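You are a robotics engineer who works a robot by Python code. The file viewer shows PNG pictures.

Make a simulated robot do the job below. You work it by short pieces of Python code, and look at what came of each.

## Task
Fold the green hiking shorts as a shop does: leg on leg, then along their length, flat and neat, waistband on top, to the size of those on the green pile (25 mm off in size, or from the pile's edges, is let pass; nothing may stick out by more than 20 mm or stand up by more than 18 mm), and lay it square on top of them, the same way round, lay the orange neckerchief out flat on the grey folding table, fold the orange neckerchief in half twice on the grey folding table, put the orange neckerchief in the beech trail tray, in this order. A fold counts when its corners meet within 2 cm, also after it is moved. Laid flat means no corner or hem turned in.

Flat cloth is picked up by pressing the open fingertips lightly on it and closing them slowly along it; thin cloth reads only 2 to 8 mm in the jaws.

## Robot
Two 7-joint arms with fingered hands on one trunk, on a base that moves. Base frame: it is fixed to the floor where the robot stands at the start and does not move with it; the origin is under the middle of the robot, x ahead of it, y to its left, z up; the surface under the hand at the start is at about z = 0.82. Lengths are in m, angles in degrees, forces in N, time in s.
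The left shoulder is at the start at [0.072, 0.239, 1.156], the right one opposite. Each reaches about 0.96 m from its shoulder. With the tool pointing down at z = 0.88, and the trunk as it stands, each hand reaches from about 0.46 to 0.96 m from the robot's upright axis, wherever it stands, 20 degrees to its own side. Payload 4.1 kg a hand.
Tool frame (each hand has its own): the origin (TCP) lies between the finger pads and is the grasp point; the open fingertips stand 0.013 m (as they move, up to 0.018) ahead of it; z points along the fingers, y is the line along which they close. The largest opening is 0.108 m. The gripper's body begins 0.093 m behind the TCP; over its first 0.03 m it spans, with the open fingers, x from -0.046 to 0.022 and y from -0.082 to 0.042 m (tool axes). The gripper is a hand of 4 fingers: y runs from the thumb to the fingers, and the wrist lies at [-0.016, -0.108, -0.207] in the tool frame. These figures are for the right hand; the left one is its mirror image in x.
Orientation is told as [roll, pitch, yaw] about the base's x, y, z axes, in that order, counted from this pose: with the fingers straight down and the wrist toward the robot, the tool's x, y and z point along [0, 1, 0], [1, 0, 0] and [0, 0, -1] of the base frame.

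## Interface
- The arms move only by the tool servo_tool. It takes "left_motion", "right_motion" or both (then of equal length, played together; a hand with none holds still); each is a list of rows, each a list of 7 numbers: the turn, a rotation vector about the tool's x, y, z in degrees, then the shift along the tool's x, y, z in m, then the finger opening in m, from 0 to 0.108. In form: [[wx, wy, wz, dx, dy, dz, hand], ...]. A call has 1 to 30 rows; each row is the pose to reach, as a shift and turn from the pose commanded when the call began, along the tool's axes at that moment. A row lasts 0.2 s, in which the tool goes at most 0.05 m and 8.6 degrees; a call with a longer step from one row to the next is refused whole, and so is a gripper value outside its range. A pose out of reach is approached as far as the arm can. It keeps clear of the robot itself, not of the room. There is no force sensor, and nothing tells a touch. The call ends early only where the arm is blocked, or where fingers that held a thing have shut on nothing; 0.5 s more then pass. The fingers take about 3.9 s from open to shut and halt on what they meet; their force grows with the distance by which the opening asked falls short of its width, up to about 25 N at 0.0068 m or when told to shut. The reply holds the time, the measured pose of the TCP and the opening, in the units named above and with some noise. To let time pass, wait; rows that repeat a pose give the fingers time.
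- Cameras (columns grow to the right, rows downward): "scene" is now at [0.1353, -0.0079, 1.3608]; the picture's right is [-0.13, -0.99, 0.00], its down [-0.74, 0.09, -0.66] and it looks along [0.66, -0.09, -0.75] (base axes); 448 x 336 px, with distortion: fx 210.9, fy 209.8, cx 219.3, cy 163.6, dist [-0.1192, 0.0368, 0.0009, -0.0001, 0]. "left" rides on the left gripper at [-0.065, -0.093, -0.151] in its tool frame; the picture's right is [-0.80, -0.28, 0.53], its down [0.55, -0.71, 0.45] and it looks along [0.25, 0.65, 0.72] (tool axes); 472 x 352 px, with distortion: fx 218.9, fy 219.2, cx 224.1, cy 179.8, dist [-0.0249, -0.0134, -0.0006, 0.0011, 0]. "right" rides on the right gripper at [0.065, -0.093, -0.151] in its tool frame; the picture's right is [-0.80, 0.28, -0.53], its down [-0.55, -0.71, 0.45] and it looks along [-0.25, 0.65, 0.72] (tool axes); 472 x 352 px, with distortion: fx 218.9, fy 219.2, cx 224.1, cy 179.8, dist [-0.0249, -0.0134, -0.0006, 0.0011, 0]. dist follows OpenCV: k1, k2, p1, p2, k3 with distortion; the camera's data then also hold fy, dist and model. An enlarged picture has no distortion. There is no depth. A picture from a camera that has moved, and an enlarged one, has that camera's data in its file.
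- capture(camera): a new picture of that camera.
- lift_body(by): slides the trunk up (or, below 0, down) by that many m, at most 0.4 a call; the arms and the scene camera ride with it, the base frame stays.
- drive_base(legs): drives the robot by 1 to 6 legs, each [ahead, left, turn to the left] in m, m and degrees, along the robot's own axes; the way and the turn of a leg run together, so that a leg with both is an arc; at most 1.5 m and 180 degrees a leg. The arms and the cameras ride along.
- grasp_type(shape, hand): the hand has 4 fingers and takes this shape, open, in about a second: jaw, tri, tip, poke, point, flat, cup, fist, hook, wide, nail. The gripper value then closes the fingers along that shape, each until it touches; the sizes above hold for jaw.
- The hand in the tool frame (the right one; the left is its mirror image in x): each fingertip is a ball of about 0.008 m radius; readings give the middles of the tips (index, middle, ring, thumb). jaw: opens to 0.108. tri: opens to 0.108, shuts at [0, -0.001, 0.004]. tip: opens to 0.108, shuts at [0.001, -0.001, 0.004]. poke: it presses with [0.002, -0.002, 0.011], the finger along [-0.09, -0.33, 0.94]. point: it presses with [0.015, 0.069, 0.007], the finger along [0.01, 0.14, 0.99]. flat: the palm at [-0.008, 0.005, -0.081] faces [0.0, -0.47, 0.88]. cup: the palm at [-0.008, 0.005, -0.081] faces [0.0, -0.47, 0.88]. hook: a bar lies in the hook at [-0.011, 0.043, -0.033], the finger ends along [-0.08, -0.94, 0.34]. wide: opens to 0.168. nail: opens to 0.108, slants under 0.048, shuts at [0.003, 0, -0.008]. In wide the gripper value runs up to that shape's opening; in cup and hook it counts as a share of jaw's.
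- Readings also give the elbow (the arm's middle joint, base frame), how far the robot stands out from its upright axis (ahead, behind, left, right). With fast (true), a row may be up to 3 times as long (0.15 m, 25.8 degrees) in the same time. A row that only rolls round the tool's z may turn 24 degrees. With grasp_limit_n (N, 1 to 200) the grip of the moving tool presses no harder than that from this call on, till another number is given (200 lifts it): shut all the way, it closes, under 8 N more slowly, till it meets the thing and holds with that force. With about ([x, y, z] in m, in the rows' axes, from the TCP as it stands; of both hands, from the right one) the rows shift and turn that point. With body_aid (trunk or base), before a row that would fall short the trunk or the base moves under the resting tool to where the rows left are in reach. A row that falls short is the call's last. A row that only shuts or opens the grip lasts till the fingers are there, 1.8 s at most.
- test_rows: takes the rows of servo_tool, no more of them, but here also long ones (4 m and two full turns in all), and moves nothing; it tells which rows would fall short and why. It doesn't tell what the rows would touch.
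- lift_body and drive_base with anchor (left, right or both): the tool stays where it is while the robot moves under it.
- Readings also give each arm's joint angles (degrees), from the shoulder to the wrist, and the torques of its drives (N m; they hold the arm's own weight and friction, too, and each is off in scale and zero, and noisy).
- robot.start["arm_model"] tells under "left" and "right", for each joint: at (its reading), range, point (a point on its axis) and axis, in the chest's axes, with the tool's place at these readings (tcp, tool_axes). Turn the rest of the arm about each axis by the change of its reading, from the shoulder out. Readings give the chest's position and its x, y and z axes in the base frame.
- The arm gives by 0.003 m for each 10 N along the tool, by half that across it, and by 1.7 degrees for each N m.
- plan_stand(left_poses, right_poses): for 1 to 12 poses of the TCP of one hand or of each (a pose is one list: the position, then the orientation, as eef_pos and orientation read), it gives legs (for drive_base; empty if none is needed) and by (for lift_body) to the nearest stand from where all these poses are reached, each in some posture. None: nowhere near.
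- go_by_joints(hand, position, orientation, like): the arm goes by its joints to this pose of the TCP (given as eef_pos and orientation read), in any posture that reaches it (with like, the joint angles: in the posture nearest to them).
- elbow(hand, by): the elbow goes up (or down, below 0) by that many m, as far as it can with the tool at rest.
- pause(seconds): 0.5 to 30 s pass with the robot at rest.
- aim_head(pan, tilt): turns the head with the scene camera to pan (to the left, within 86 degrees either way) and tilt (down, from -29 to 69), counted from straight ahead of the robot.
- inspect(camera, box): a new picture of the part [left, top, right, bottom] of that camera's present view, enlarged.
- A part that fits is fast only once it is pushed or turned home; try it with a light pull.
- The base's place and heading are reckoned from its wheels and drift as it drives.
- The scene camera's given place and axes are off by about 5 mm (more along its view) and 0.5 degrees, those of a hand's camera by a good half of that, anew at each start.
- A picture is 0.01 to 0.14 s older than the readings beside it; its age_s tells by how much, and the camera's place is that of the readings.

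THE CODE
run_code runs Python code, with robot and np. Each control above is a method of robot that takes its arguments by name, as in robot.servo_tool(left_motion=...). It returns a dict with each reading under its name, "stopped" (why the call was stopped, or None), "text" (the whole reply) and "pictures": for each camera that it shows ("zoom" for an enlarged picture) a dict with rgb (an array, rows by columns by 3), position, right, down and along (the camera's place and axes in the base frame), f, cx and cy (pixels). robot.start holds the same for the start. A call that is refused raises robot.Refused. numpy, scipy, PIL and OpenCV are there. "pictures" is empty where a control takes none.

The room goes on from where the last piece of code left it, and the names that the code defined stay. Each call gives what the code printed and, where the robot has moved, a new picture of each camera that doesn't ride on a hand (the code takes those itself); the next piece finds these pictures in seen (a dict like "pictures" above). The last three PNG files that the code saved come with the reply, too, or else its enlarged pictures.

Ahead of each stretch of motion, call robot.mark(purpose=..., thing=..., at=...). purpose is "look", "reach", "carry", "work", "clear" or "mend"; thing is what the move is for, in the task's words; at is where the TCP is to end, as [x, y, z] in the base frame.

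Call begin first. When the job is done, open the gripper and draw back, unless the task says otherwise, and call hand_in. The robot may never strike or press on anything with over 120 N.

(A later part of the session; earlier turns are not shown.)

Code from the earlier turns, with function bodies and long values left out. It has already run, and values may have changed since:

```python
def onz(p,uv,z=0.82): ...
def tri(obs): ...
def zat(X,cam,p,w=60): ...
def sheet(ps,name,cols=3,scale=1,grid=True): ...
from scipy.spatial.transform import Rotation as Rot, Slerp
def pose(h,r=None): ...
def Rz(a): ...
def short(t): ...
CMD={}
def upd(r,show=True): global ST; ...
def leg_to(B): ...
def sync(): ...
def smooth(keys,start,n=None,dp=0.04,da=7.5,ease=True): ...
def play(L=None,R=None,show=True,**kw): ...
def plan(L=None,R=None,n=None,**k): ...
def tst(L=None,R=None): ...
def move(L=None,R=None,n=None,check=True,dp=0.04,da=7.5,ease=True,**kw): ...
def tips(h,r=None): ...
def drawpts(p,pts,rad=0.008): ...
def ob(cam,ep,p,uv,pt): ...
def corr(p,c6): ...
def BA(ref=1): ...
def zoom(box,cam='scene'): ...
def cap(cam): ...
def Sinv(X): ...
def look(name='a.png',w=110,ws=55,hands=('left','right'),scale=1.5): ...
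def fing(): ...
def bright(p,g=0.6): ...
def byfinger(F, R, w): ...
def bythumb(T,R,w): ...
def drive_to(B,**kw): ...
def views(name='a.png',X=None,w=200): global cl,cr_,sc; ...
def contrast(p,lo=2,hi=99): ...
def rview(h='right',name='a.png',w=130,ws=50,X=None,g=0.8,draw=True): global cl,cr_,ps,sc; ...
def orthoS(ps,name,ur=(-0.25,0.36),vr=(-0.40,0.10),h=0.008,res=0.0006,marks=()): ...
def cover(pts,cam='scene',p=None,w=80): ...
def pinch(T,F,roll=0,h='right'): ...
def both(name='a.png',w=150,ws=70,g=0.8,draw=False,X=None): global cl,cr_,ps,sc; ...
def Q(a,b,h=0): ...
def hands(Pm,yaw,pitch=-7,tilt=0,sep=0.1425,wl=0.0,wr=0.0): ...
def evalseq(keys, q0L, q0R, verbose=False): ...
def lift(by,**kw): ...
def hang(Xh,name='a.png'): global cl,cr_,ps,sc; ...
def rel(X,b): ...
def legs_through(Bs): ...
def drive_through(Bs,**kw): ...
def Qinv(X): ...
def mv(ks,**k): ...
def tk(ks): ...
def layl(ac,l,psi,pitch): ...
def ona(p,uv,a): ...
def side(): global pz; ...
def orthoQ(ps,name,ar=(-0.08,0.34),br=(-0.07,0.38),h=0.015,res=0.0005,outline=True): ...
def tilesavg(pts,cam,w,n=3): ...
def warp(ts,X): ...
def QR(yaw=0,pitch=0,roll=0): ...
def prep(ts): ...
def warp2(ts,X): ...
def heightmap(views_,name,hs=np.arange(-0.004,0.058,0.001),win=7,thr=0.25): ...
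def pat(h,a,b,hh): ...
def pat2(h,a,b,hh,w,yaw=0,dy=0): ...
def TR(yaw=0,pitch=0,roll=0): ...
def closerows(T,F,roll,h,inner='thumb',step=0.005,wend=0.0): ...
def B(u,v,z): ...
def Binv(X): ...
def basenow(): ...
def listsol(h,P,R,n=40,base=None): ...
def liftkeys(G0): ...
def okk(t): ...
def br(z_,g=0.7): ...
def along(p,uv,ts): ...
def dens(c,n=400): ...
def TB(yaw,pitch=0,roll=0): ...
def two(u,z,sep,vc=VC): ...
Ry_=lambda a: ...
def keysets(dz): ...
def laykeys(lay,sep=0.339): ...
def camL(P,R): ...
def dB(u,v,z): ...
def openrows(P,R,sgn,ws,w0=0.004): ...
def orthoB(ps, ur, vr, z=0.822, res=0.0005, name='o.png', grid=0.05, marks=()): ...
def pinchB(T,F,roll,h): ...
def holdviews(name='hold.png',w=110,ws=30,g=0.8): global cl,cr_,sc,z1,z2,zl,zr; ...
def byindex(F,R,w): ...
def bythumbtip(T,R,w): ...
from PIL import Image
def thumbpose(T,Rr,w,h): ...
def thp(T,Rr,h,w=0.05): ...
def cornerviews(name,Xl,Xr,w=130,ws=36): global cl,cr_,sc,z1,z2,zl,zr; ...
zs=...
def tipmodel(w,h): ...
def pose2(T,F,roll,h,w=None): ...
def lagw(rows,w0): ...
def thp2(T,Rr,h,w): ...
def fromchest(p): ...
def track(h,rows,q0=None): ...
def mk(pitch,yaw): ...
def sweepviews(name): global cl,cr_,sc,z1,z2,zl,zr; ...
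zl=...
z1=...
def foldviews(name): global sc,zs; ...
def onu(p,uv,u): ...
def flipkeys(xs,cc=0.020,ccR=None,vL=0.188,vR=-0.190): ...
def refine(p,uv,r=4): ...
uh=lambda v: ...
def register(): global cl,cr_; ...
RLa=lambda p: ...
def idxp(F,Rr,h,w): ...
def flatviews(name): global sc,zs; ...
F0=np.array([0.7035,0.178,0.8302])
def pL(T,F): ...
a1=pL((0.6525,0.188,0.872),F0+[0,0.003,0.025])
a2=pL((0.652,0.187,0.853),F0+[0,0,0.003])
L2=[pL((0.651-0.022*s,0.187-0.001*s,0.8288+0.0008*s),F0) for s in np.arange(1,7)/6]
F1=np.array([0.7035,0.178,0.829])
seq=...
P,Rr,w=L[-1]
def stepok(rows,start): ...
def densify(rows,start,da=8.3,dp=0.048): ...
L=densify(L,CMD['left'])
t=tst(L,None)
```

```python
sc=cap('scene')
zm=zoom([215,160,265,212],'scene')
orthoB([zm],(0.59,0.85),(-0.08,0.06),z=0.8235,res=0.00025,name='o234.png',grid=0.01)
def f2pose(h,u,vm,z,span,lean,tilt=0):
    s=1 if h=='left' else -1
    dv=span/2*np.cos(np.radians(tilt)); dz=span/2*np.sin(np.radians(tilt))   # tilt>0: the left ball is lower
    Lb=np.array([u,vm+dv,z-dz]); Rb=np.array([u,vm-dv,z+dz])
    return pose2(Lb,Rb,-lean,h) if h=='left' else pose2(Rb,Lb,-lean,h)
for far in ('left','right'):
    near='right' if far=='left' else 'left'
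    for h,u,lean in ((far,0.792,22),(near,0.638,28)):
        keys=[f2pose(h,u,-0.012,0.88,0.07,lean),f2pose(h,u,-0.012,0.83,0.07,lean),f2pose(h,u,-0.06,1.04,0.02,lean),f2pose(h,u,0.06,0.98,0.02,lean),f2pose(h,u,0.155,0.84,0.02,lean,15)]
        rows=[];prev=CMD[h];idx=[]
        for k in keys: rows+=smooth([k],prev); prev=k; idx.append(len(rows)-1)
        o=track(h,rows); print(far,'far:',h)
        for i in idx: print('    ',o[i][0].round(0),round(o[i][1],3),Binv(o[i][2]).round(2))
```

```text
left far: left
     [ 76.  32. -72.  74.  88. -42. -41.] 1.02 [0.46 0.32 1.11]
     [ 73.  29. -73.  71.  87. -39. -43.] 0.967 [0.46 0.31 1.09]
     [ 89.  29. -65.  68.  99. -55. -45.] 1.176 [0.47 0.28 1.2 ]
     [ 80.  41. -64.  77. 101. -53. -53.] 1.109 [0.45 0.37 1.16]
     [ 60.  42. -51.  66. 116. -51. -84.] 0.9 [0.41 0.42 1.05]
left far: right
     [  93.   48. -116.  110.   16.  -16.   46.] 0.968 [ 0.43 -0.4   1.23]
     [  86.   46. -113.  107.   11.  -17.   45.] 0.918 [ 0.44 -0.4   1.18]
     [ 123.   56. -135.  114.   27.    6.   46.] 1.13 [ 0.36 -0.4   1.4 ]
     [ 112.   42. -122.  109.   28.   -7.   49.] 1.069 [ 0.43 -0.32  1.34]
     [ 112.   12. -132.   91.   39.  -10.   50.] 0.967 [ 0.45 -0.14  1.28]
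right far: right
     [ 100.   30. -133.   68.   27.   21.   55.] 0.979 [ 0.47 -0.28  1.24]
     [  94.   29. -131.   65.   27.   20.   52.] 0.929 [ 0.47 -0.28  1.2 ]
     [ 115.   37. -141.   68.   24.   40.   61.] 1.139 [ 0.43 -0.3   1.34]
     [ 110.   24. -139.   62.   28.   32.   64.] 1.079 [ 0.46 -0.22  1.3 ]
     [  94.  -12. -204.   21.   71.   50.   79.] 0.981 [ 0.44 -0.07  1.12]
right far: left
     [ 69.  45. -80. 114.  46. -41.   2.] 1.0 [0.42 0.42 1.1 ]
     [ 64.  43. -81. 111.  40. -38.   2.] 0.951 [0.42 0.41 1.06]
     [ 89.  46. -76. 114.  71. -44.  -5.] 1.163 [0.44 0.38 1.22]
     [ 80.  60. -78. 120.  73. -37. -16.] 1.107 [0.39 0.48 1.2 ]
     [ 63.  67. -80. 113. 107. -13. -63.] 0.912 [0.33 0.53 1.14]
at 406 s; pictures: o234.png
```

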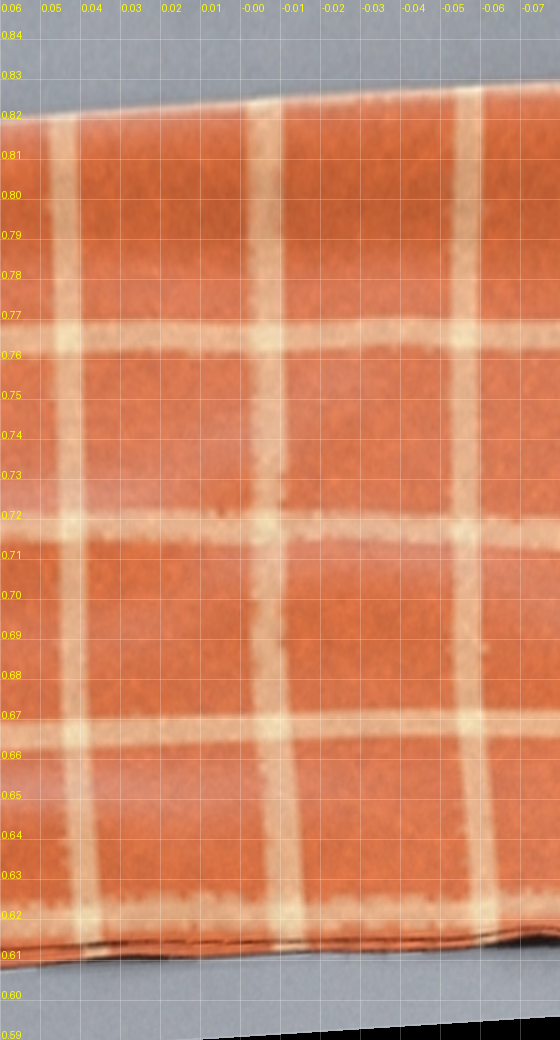

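```python
def f2(h,u,vm,z,span,lean,tilt=0,yaw=1.5,w=None):
    d=span/2*np.array([-np.sin(np.radians(yaw))*np.cos(np.radians(tilt)),np.cos(np.radians(yaw))*np.cos(np.radians(tilt)),-np.sin(np.radians(tilt))])
    c=np.array([u,vm,z])
    return pose2(c+d,c-d,-lean,h,w) if h=='left' else pose2(c-d,c+d,-lean,h,w)
LEAN={'left':20,'right':26}; SP=0.072
gl=f2('left',0.791,-0.0105,0.862,SP,LEAN['left']); gr=f2('right',0.640,-0.014,0.855,SP,LEAN['right'])
def midpose(a,b,s,dz,w=None):
    Rm=Slerp([0,1],Rot.from_matrix([a[1],b[1]]))(s).as_matrix(); return (a[0]+(b[0]-a[0])*s+np.array([0,0,dz]),Rm,a[2]+(b[2]-a[2])*s)
L=smooth([midpose(CMD['left'],gl,0.5,0.035),gl],CMD['left']); R=smooth([midpose(CMD['right'],gr,0.5,0.04),gr],CMD['right'])
n=max(len(L),len(R)); L=smooth([midpose(CMD['left'],gl,0.5,0.035),gl],CMD['left'],n=n); R=smooth([midpose(CMD['right'],gr,0.5,0.04),gr],CMD['right'],n=n)
print(n,[(int(x[0][5]),round(x[1],3)) for x in track('right',R)])
t=tst(L,R); print(t)
# the whole later path
def ext(h,S,u):
    ks=[f2(h,u,-0.012,0.83,SP,LEAN[h]),f2(h,u,-0.06,1.04,0.02,LEAN[h]),f2(h,u,0.06,0.98,0.02,LEAN[h]),f2(h,u,0.155,0.84,0.02,LEAN[h],15)]
    out=[];prev=S[-1]
    for k in ks: out+=smooth([k],prev,n=4); prev=k
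    return S[::2]+[S[-1]]+out
print(tst(ext('left',L,0.791),ext('right',R,0.64)))
```

```text
18 [(-78, np.float64(0.89)), (-76, np.float64(0.895)), (-73, np.float64(0.901)), (-70, np.float64(0.907)), (-66, np.float64(0.914)), (-62, np.float64(0.92)), (-57, np.float64(0.927)), (-52, np.float64(0.934)), (-47, np.float64(0.941)), (-42, np.float64(0.947)), (-37, np.float64(0.95)), (-33, np.float64(0.952)), (-28, np.float64(0.953)), (-25, np.float64(0.953)), (-21, np.float64(0.952)), (-18, np.float64(0.951)), (-15, np.float64(0.949)), (-12, np.float64(0.948))]
every row is in reach
every row is in reach
at 406 s; pictures: scene
```

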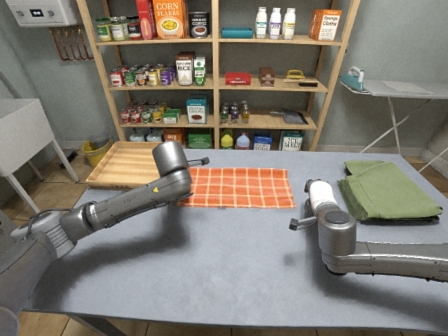

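```python
robot.mark(purpose='reach',thing='orange neckerchief',at=[float(x) for x in gr[0]])
r=play(L,R)
for h in ('left','right'): print(h,[Binv(x).round(4) for x in tips(h)[[3,0]]])
sc=cap('scene'); cl=cap('left'); cr_=cap('right')
sheet([br(cl,0.85),br(cr_,0.85)],'h235.png',2,1.9)
orthoB([cl],(0.66,0.86),(-0.09,0.09),z=0.8235,res=0.0003,name='tmpL.png',grid=0.01); orthoB([cr_],(0.58,0.78),(-0.11,0.07),z=0.8235,res=0.0003,name='tmpR.png',grid=0.01)
def side(a,b,name):
    a=Image.open(a); b=Image.open(b); im=Image.new('RGB',(a.width+b.width,max(a.height,b.height))); im.paste(a,(0,0)); im.paste(b,(a.width,0)); im.save(name)
side('tmpL.png','tmpR.png','r235.png')
orthoB([zoom([165,150,245,210],'scene'),zoom([230,155,310,215],'scene')],(0.56,0.88),(-0.27,0.27),z=0.8235,res=0.0004,name='o235.png')
Image.open('h235.png').save('h235b.png')
```

```text
t 410.3 stopped None base [0.0597, 0.3012, -11.3] chest [0.0631, 0.302, 1.1607]
  left [0.8317, 0.1353, 0.864] [20.0, -1.8, -97.4] w 0.0581 q [72.5, 29.4, -67.7, 72.4, 84.2, -44.7, -40.2]
  right [0.6806, 0.162, 0.8565] [-25.8, -2.1, 77.9] w 0.0584 q [90.5, 47.4, -115.7, 107.3, 15.7, -12.1, 44.5]
  err left [ 0.0013 -0.0011 -0.0006] [-0.  -0.1 -0.1]
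  err right [-0.0008 -0.0007 -0.0008] [0.1 0.1 0.1]
["left joints allow a turn about the tool's z of: [40.0, -50.0]", "right joints allow a turn about the tool's z of: [160.0, -80.0]"]
left [array([0.7923, 0.0241, 0.8625]), array([ 0.7938, -0.0464,  0.8603])]
right [array([ 0.6406, -0.0514,  0.8538]), array([0.6385, 0.0206, 0.8544])]
at 410 s; pictures: scene, r235.png, o235.png, h235b.png
```

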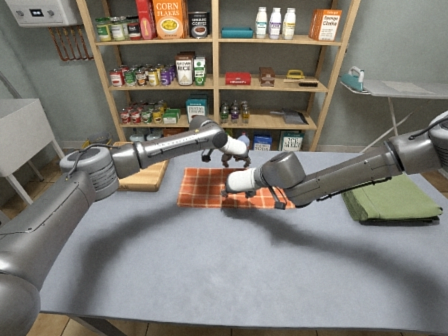

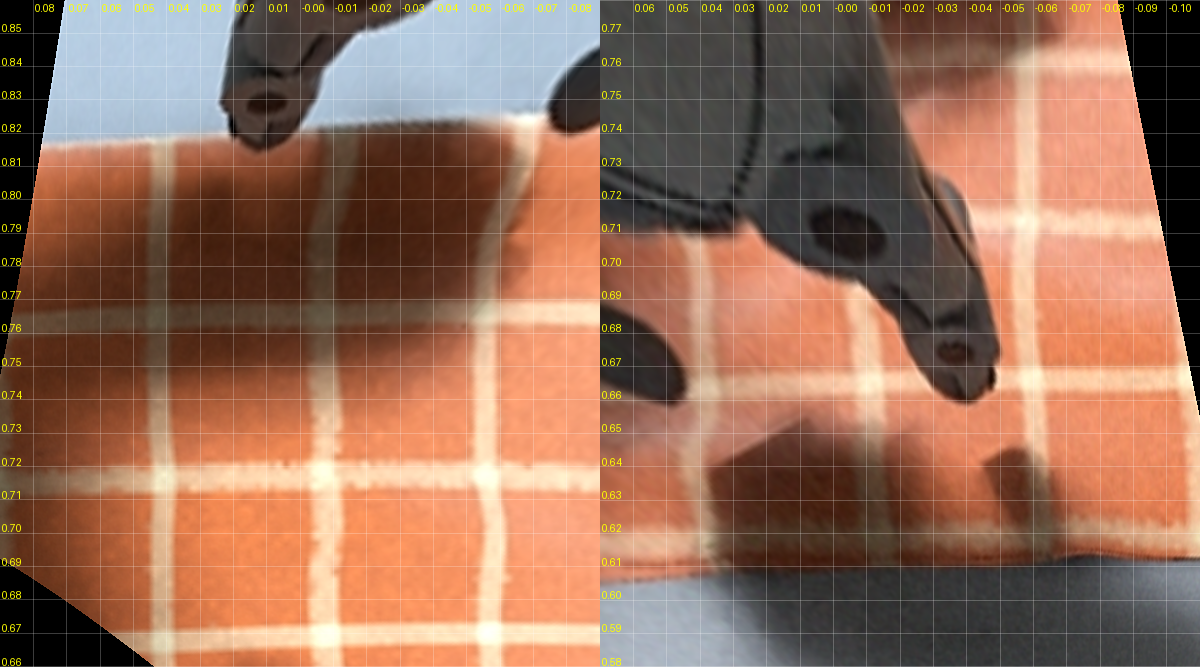

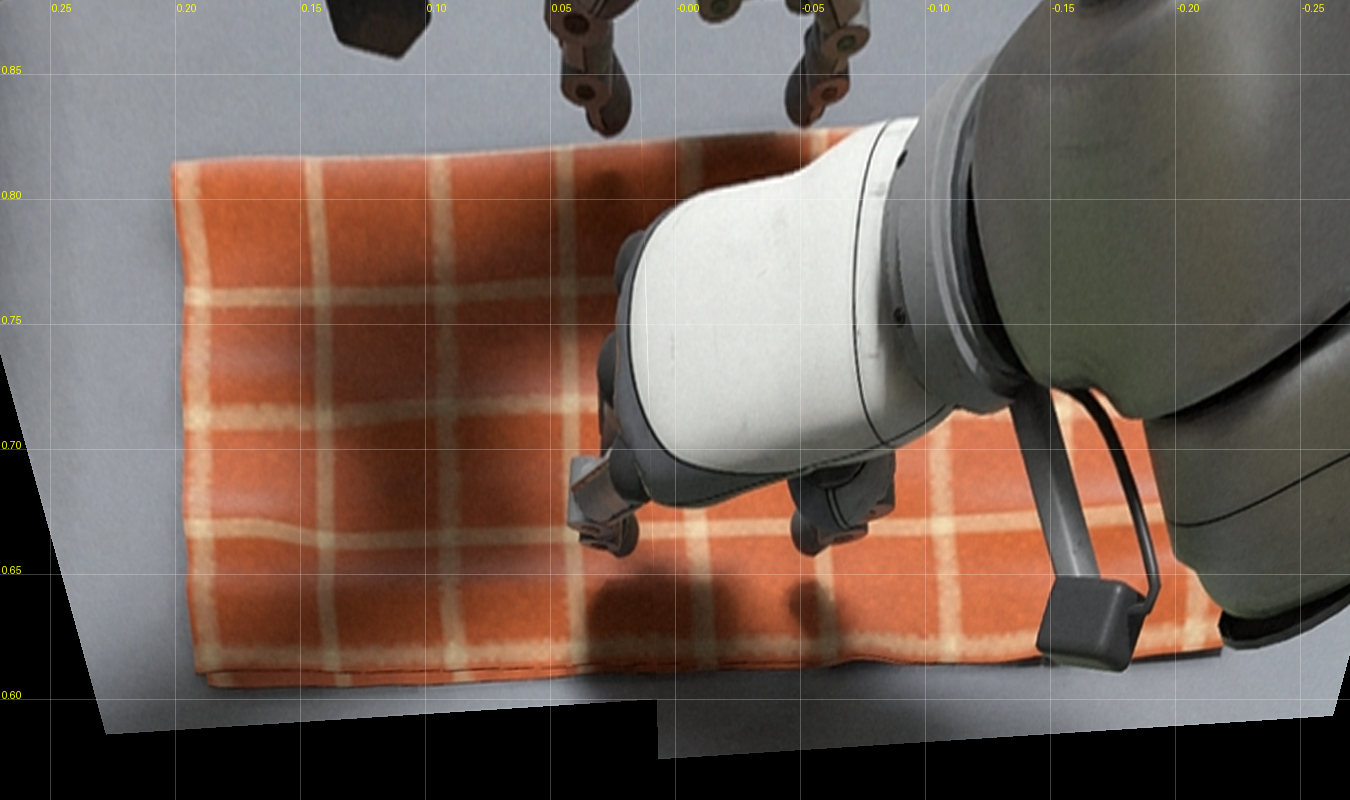

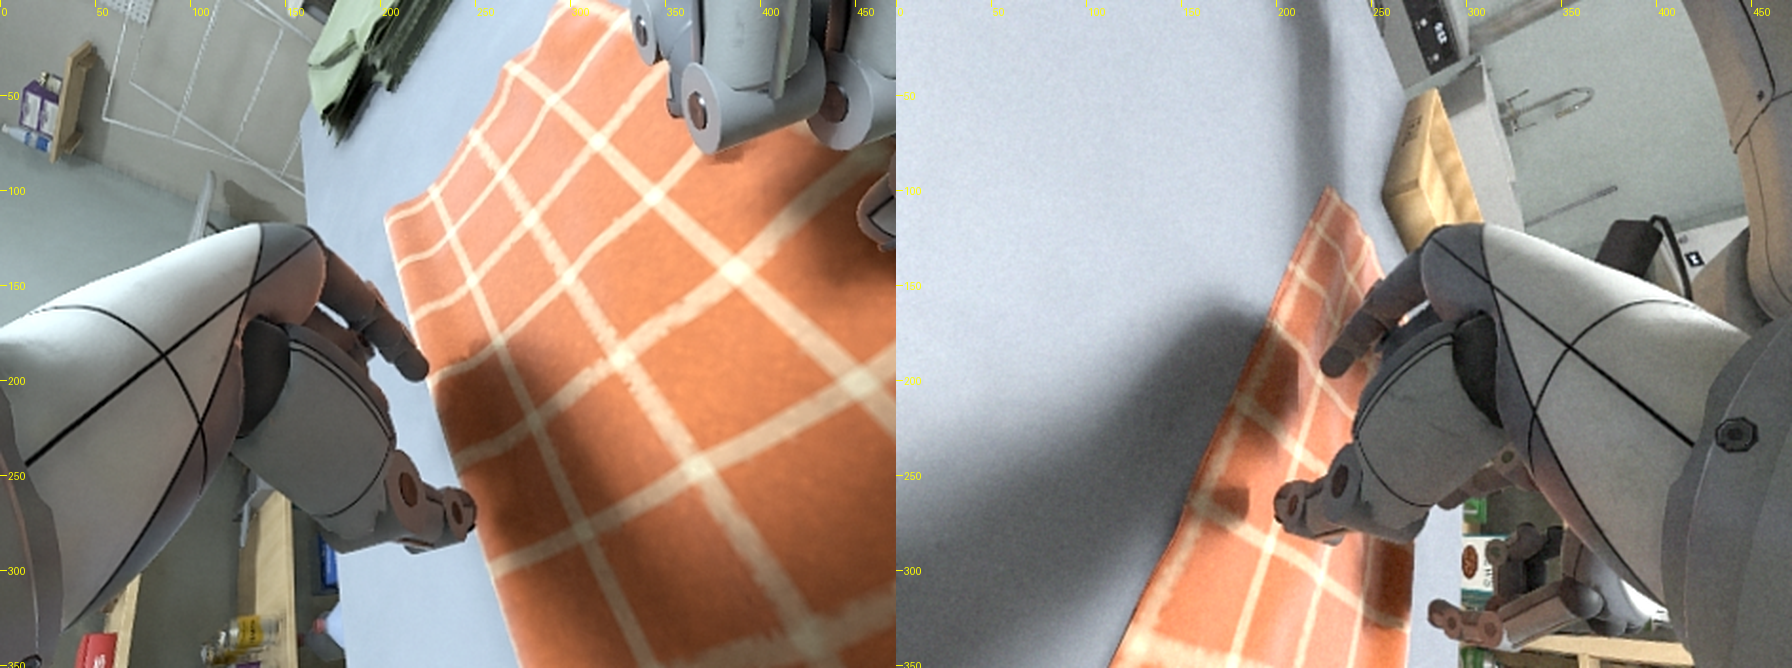

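```python
PC={'left':(0.787,-0.0100,1.7),'right':(0.639,-0.0126,0.5)}
def F2(h,z,span,w=None,dv=0,tilt=None):
    u,v,t0=PC[h]; return f2(h,u,v+dv,z,span,LEAN[h],t0 if tilt is None else tilt,w=w)
S={}
for h,z0 in (('left',0.862),('right',0.855)):
    S[h]=[F2(h,z0+(0.829-z0)*s,SP) for s in (0.25,0.55,0.8,0.94,1,1)]
t=tst(S['left'],S['right']); print(t)
robot.mark(purpose='reach',thing='orange neckerchief',at=[float(x) for x in S['right'][-1][0]])
r=play(S['left'],S['right'],show=False)
tp={h:[Binv(x).round(4) for x in tips(h)[[3,0]]] for h in S}; print(tp)
zs_=[p[2] for h in tp for p in tp[h]]
if max(zs_)<0.8330:
    for h in S:
        S[h]=[F2(h,0.829,s) for s in np.arange(SP-0.0055,0.022,-0.0055)]+[F2(h,0.8293,0.021,w=0.004),F2(h,0.8296,0.021,w=0.0),F2(h,0.8296,0.021,w=0.0)]
    robot.mark(purpose='work',thing='orange neckerchief',at=[float(x) for x in S['right'][-1][0]])
    r=play(S['left'],S['right'],grasp_limit_n=15)
    print({h:[Binv(x).round(4) for x in tips(h)[[3,0]]] for h in S})
sc=cap('scene'); cl=cap('left'); cr_=cap('right')
zl=zat(pose('left')[0],'left',cl,w=200); zr=zat(pose('right')[0],'right',cr_,w=200); z1=zat(pose('left')[0],'scene',sc,w=50); z2=zat(pose('right')[0],'scene',sc,w=60)
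sheet([br(zl,0.8),br(zr,0.8),br(z1,0.8),br(z2,0.8)],'h236.png',2,1.8)
orthoB([zoom([165,150,245,210],'scene'),zoom([230,155,310,215],'scene')],(0.56,0.88),(-0.27,0.27),z=0.8235,res=0.0004,name='o236.png')
```

```text
every row is in reach
{'left': [array([0.7888, 0.0249, 0.8318]), array([ 0.7902, -0.0457,  0.8314])], 'right': [array([ 0.639 , -0.0495,  0.83  ]), array([0.6369, 0.0225, 0.8298])]}
t 414.7 stopped None base [0.0597, 0.3012, -11.3] chest [0.0626, 0.3022, 1.159]
  left [0.8294, 0.1362, 0.8334] [20.1, -3.9, -102.1] w 0.0086 q [70.4, 28.0, -66.4, 68.1, 91.6, -43.8, -52.7]
  right [0.6814, 0.1629, 0.833] [-25.8, -1.3, 82.6] w 0.0086 q [89.1, 45.7, -117.0, 103.7, 14.7, -7.3, 41.2]
  err left [ 0.0008 -0.0014  0.0004] [-0.1  0.  -0.2]
  err right [-0.0011 -0.0008  0.0002] [-0.1  0.3  0.1]
["left joints allow a turn about the tool's z of: [30.0, -60.0]", "right joints allow a turn about the tool's z of: [170.0, -90.0]"]
{'left': [array([ 0.7864, -0.0033,  0.8311]), array([ 0.7844, -0.019 ,  0.83  ])], 'right': [array([ 0.6372, -0.0231,  0.8307]), array([ 0.6357, -0.0071,  0.83  ])]}
at 415 s; pictures: scene, h236.png, o236.png
```

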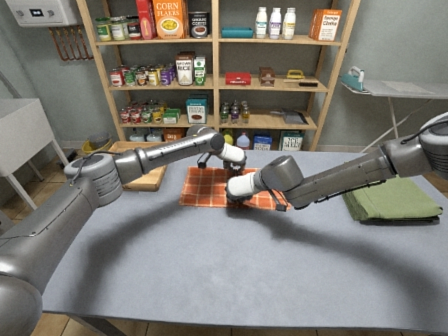

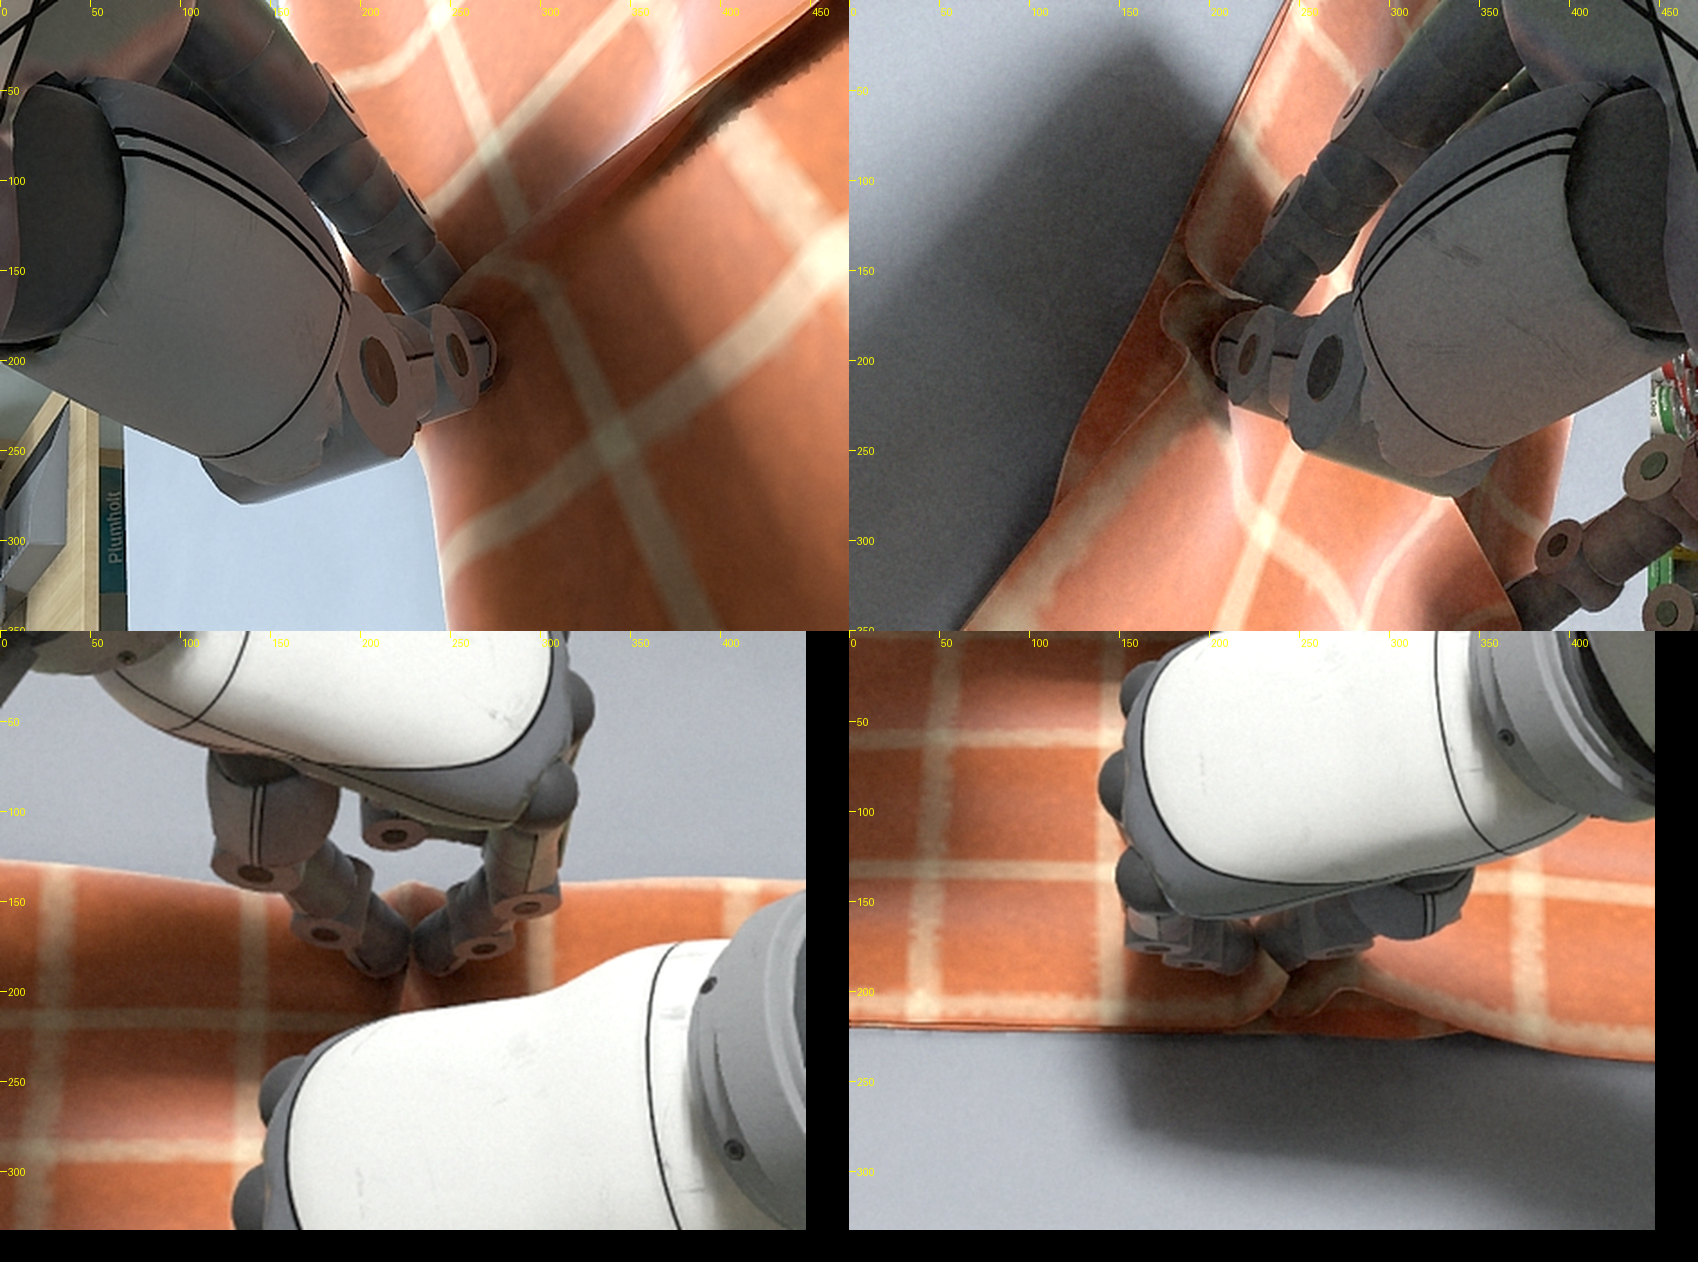

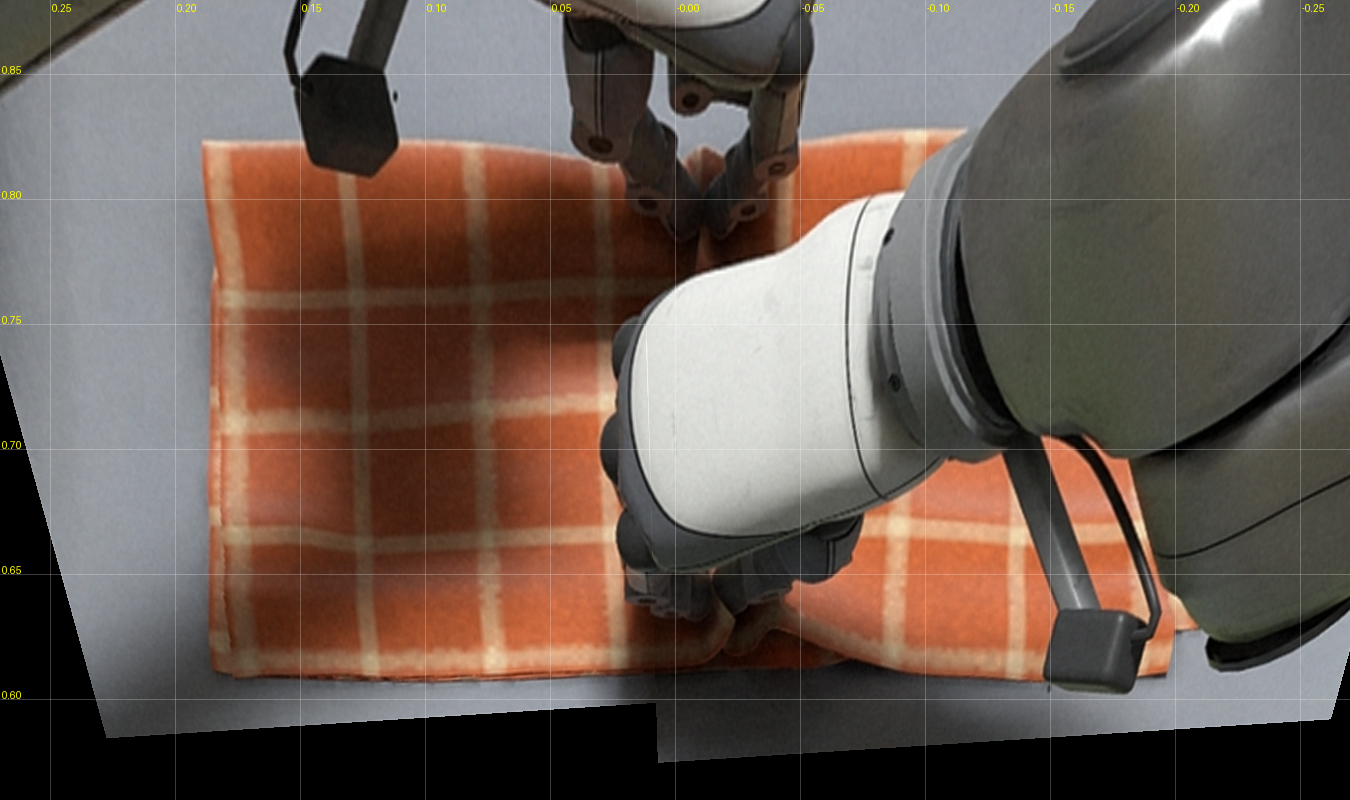

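```python
R=[]
for s in np.arange(1,9)/8:
    R.append(F2('right',0.829,0.021+0.041*s,dv=-0.004*s))
R=[(R[0][0],R[0][1],0.0125)]+[(r_[0],r_[1],max(r_[2],0.0125)) for r_ in R[1:]]+[R[-1]]
print([round(x[2],4) for x in R])
t=tst(None,R); print(t)
def f2views(name,w=200):
    global sc,cl,cr_,zl,zr,z1,z2,zs
    sc=cap('scene'); cl=cap('left'); cr_=cap('right')
    zl=zat(pose('left')[0],'left',cl,w=w); zr=zat(pose('right')[0],'right',cr_,w=w); z1=zat(pose('left')[0],'scene',sc,w=40); z2=zat(pose('right')[0],'scene',sc,w=60)
    sheet([br(zl,0.7),br(zr,0.7),br(z1,0.7),br(z2,0.7)],'h'+name,2,1.8)
    zs=[zoom([165,150,245,210],'scene'),zoom([230,155,310,215],'scene')]
    orthoB(zs,(0.56,0.88),(-0.27,0.27),z=0.8235,res=0.0004,name='o'+name)
if okk(t):
    robot.mark(purpose='mend',thing='orange neckerchief',at=[float(x) for x in R[-1][0]])
    r=play(None,R); print([Binv(x).round(4) for x in tips('right')[[3,0]]]); f2views('237.png')
```

```text
[0.0125, 0.0168, 0.0219, 0.027, 0.0321, 0.0373, 0.0424, 0.0475, 0.0475]
every row is in reach
t 417.3 stopped None base [0.0597, 0.3012, -11.3] chest [0.0625, 0.3023, 1.159]
  left [0.8294, 0.1363, 0.8337] [20.1, -3.9, -102.1] w 0.0063 q [70.4, 28.0, -66.4, 68.1, 91.6, -43.8, -52.7]
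  right [0.6796, 0.1595, 0.8323] [-25.9, -1.3, 77.9] w 0.0554 q [87.7, 46.3, -115.2, 105.7, 14.7, -12.8, 43.4]
  err right [-0.0007 -0.0007  0.0008] [-0.2  0.1 -0.3]
["right joints allow a turn about the tool's z of: [160.0, -90.0]"]
[array([ 0.6401, -0.0544,  0.8301]), array([0.637 , 0.0178, 0.8298])]
at 419 s; pictures: scene, h237.png, o237.png
```

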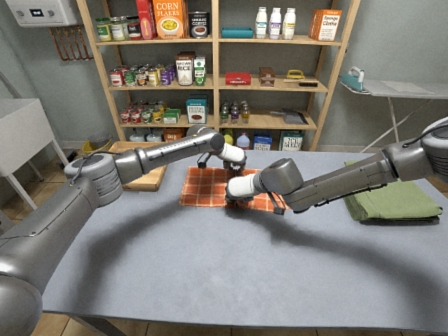

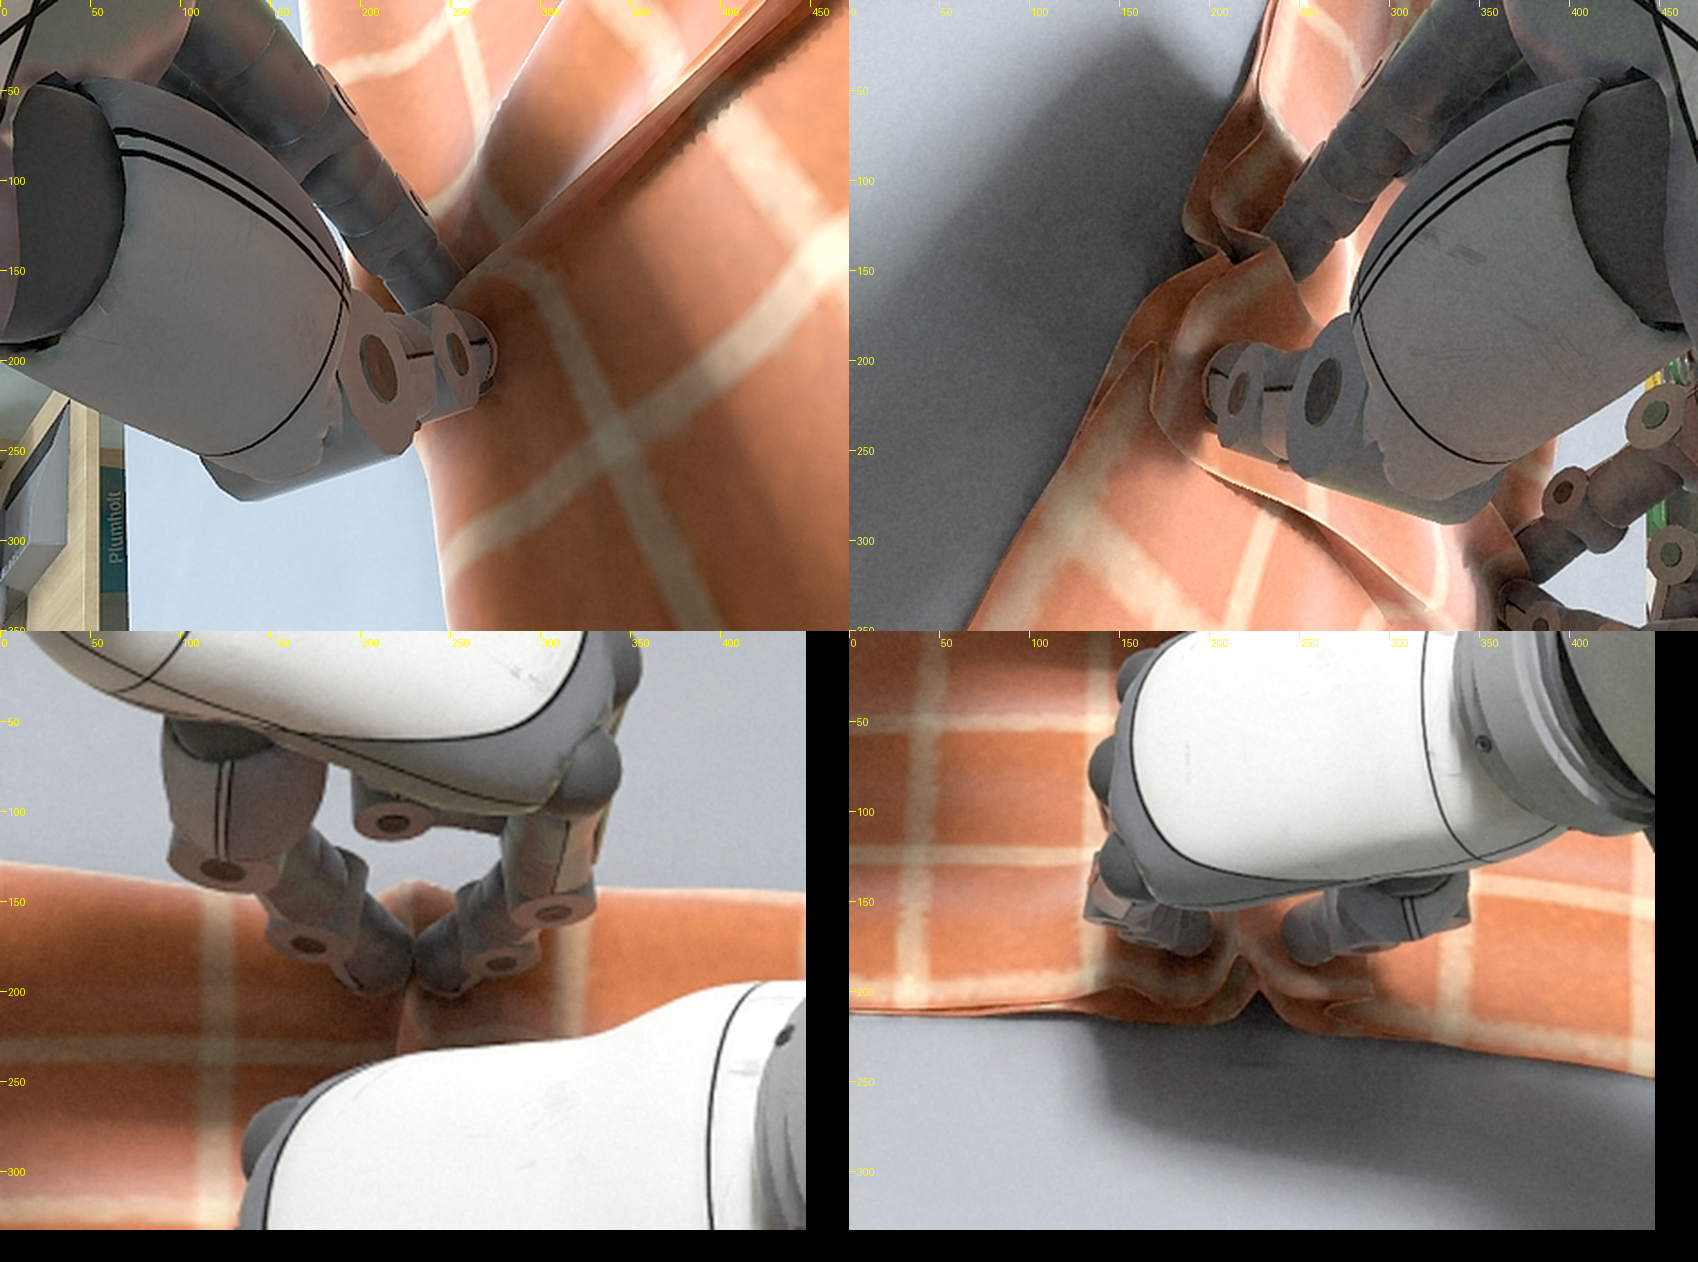

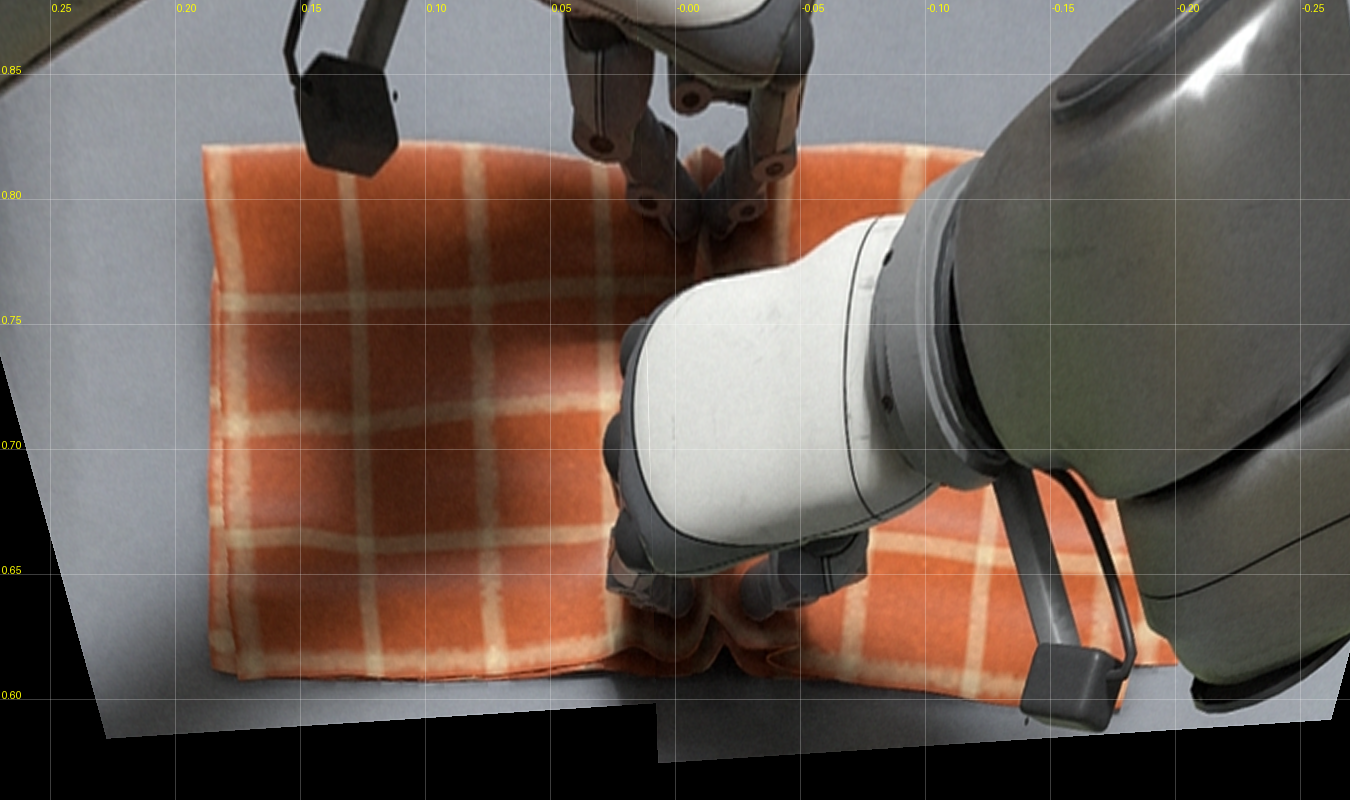

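```python
rr=robot.capture(camera='right'); print(rr['text'][:2500])
cr_=rr['pictures']['right']; sc=cap('scene')
zr=zat(pose('right')[0],'right',cr_,w=130); z2=zat(B(0.625,-0.025,0.83),'scene',sc,w=36)
sheet([br(zr,0.6),br(z2,0.55)],'h238.png',2,2.0)
```

```text
taken
at 419 s; pictures: h238.png
```

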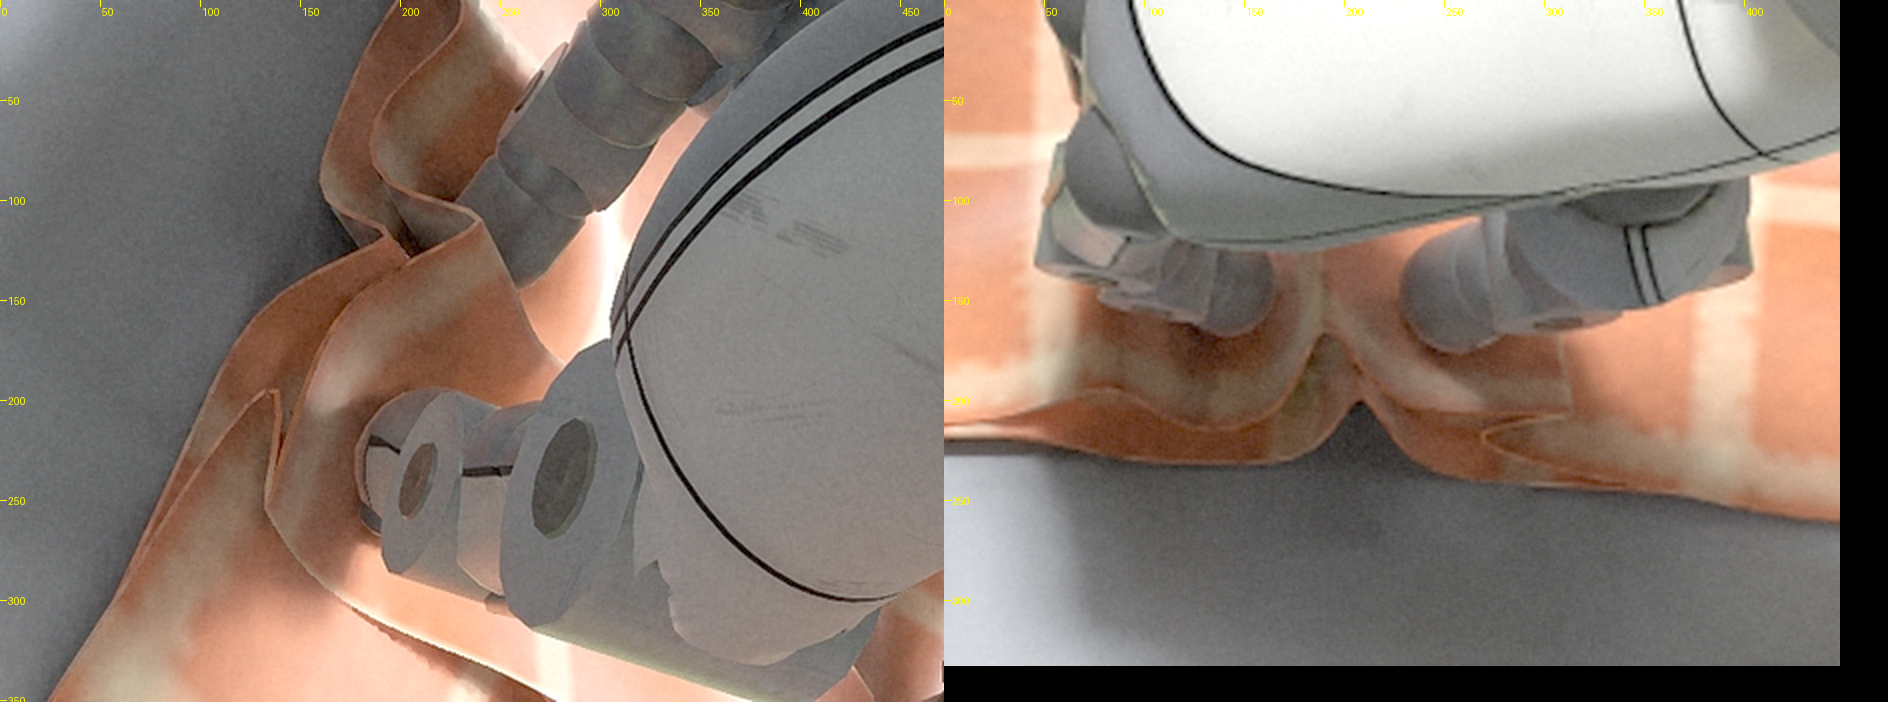

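```python
r=robot.pause(seconds=0.5); upd(r); print(r['text'][:1800])
print([Binv(x).round(4) for x in tips('right')[[3,0]]],[Binv(x).round(4) for x in tips('left')[[3,0]]])
sc=cap('scene'); cr_=cap('right')
zr=zat(pose('right')[0],'right',cr_,w=130); z2=zat(B(0.625,-0.025,0.83),'scene',sc,w=36)
sheet([br(zr,0.6),br(z2,0.55)],'h239.png',2,2.0)
```

```text
t 419.1 stopped None base [0.0597, 0.3012, -11.3] chest [0.0622, 0.3024, 1.159]
  left [0.8293, 0.1364, 0.8337] [20.1, -3.9, -102.1] w 0.0063 q [70.4, 28.0, -66.4, 68.1, 91.6, -43.8, -52.7]
  right [0.6791, 0.1602, 0.8331] [-25.8, -1.3, 78.0] w 0.0231 q [87.8, 46.3, -115.3, 105.8, 14.7, -12.8, 43.4]
clock: 419.1
left_eef_pos: [0.8293, 0.1364, 0.8337]
left_orientation: [20.1, -3.9, -102.1]
left_width: 0.0063
left_shape: tip
left_fingertips: [[-0.0021, 0.0077, 0.0021], [0.0089, -0.0033, -0.0627], [0.0274, -0.0044, -0.0711], [-0.0014, -0.0078, 0.0014]]
left_joint angles: [70.4, 28.0, -66.4, 68.1, 91.6, -43.8, -52.7]
left_joint torques: [26.66, 6.81, 7.72, 2.32, -0.39, 0.32, 0.1]
left_elbow: [0.564, 0.518, 1.075]
right_eef_pos: [0.6791, 0.1602, 0.8331]
right_orientation: [-25.8, -1.3, 78.0]
right_width: 0.0231
right_shape: tip
right_fingertips: [[-0.0001, 0.017, 0.0043], [-0.0086, -0.0037, -0.0529], [-0.0274, -0.0064, -0.0622], [-0.0002, -0.0163, 0.0019]]
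right_joint angles: [87.8, 46.3, -115.3, 105.8, 14.7, -12.8, 43.4]
right_joint torques: [16.55, 7.66, 5.86, -1.9, -0.22, 0.01, 0.28]
right_elbow: [0.41, -0.171, 1.202]
trunk travel left (down, up): [-0.666, 0.274]
robot x, y, heading: [0.0597, 0.3012, -11.3]
stands out: [0.82, 0.29, 0.39, 0.48]
chest position: [0.0622, 0.3024, 1.159]
chest axes: [[0.9802, -0.1982, -0.0041], [0.1982, 0.9802, 0.0002], [0.004, -0.001, 1.0]]
head pan, tilt: [4.1, 38.0]
[array([ 0.6358, -0.0332,  0.8311]), array([0.6372, 0.0002, 0.8297])] [array([ 0.7862, -0.0031,  0.8314]), array([ 0.7856, -0.0187,  0.8315])]
at 419 s; pictures: scene, h239.png
```

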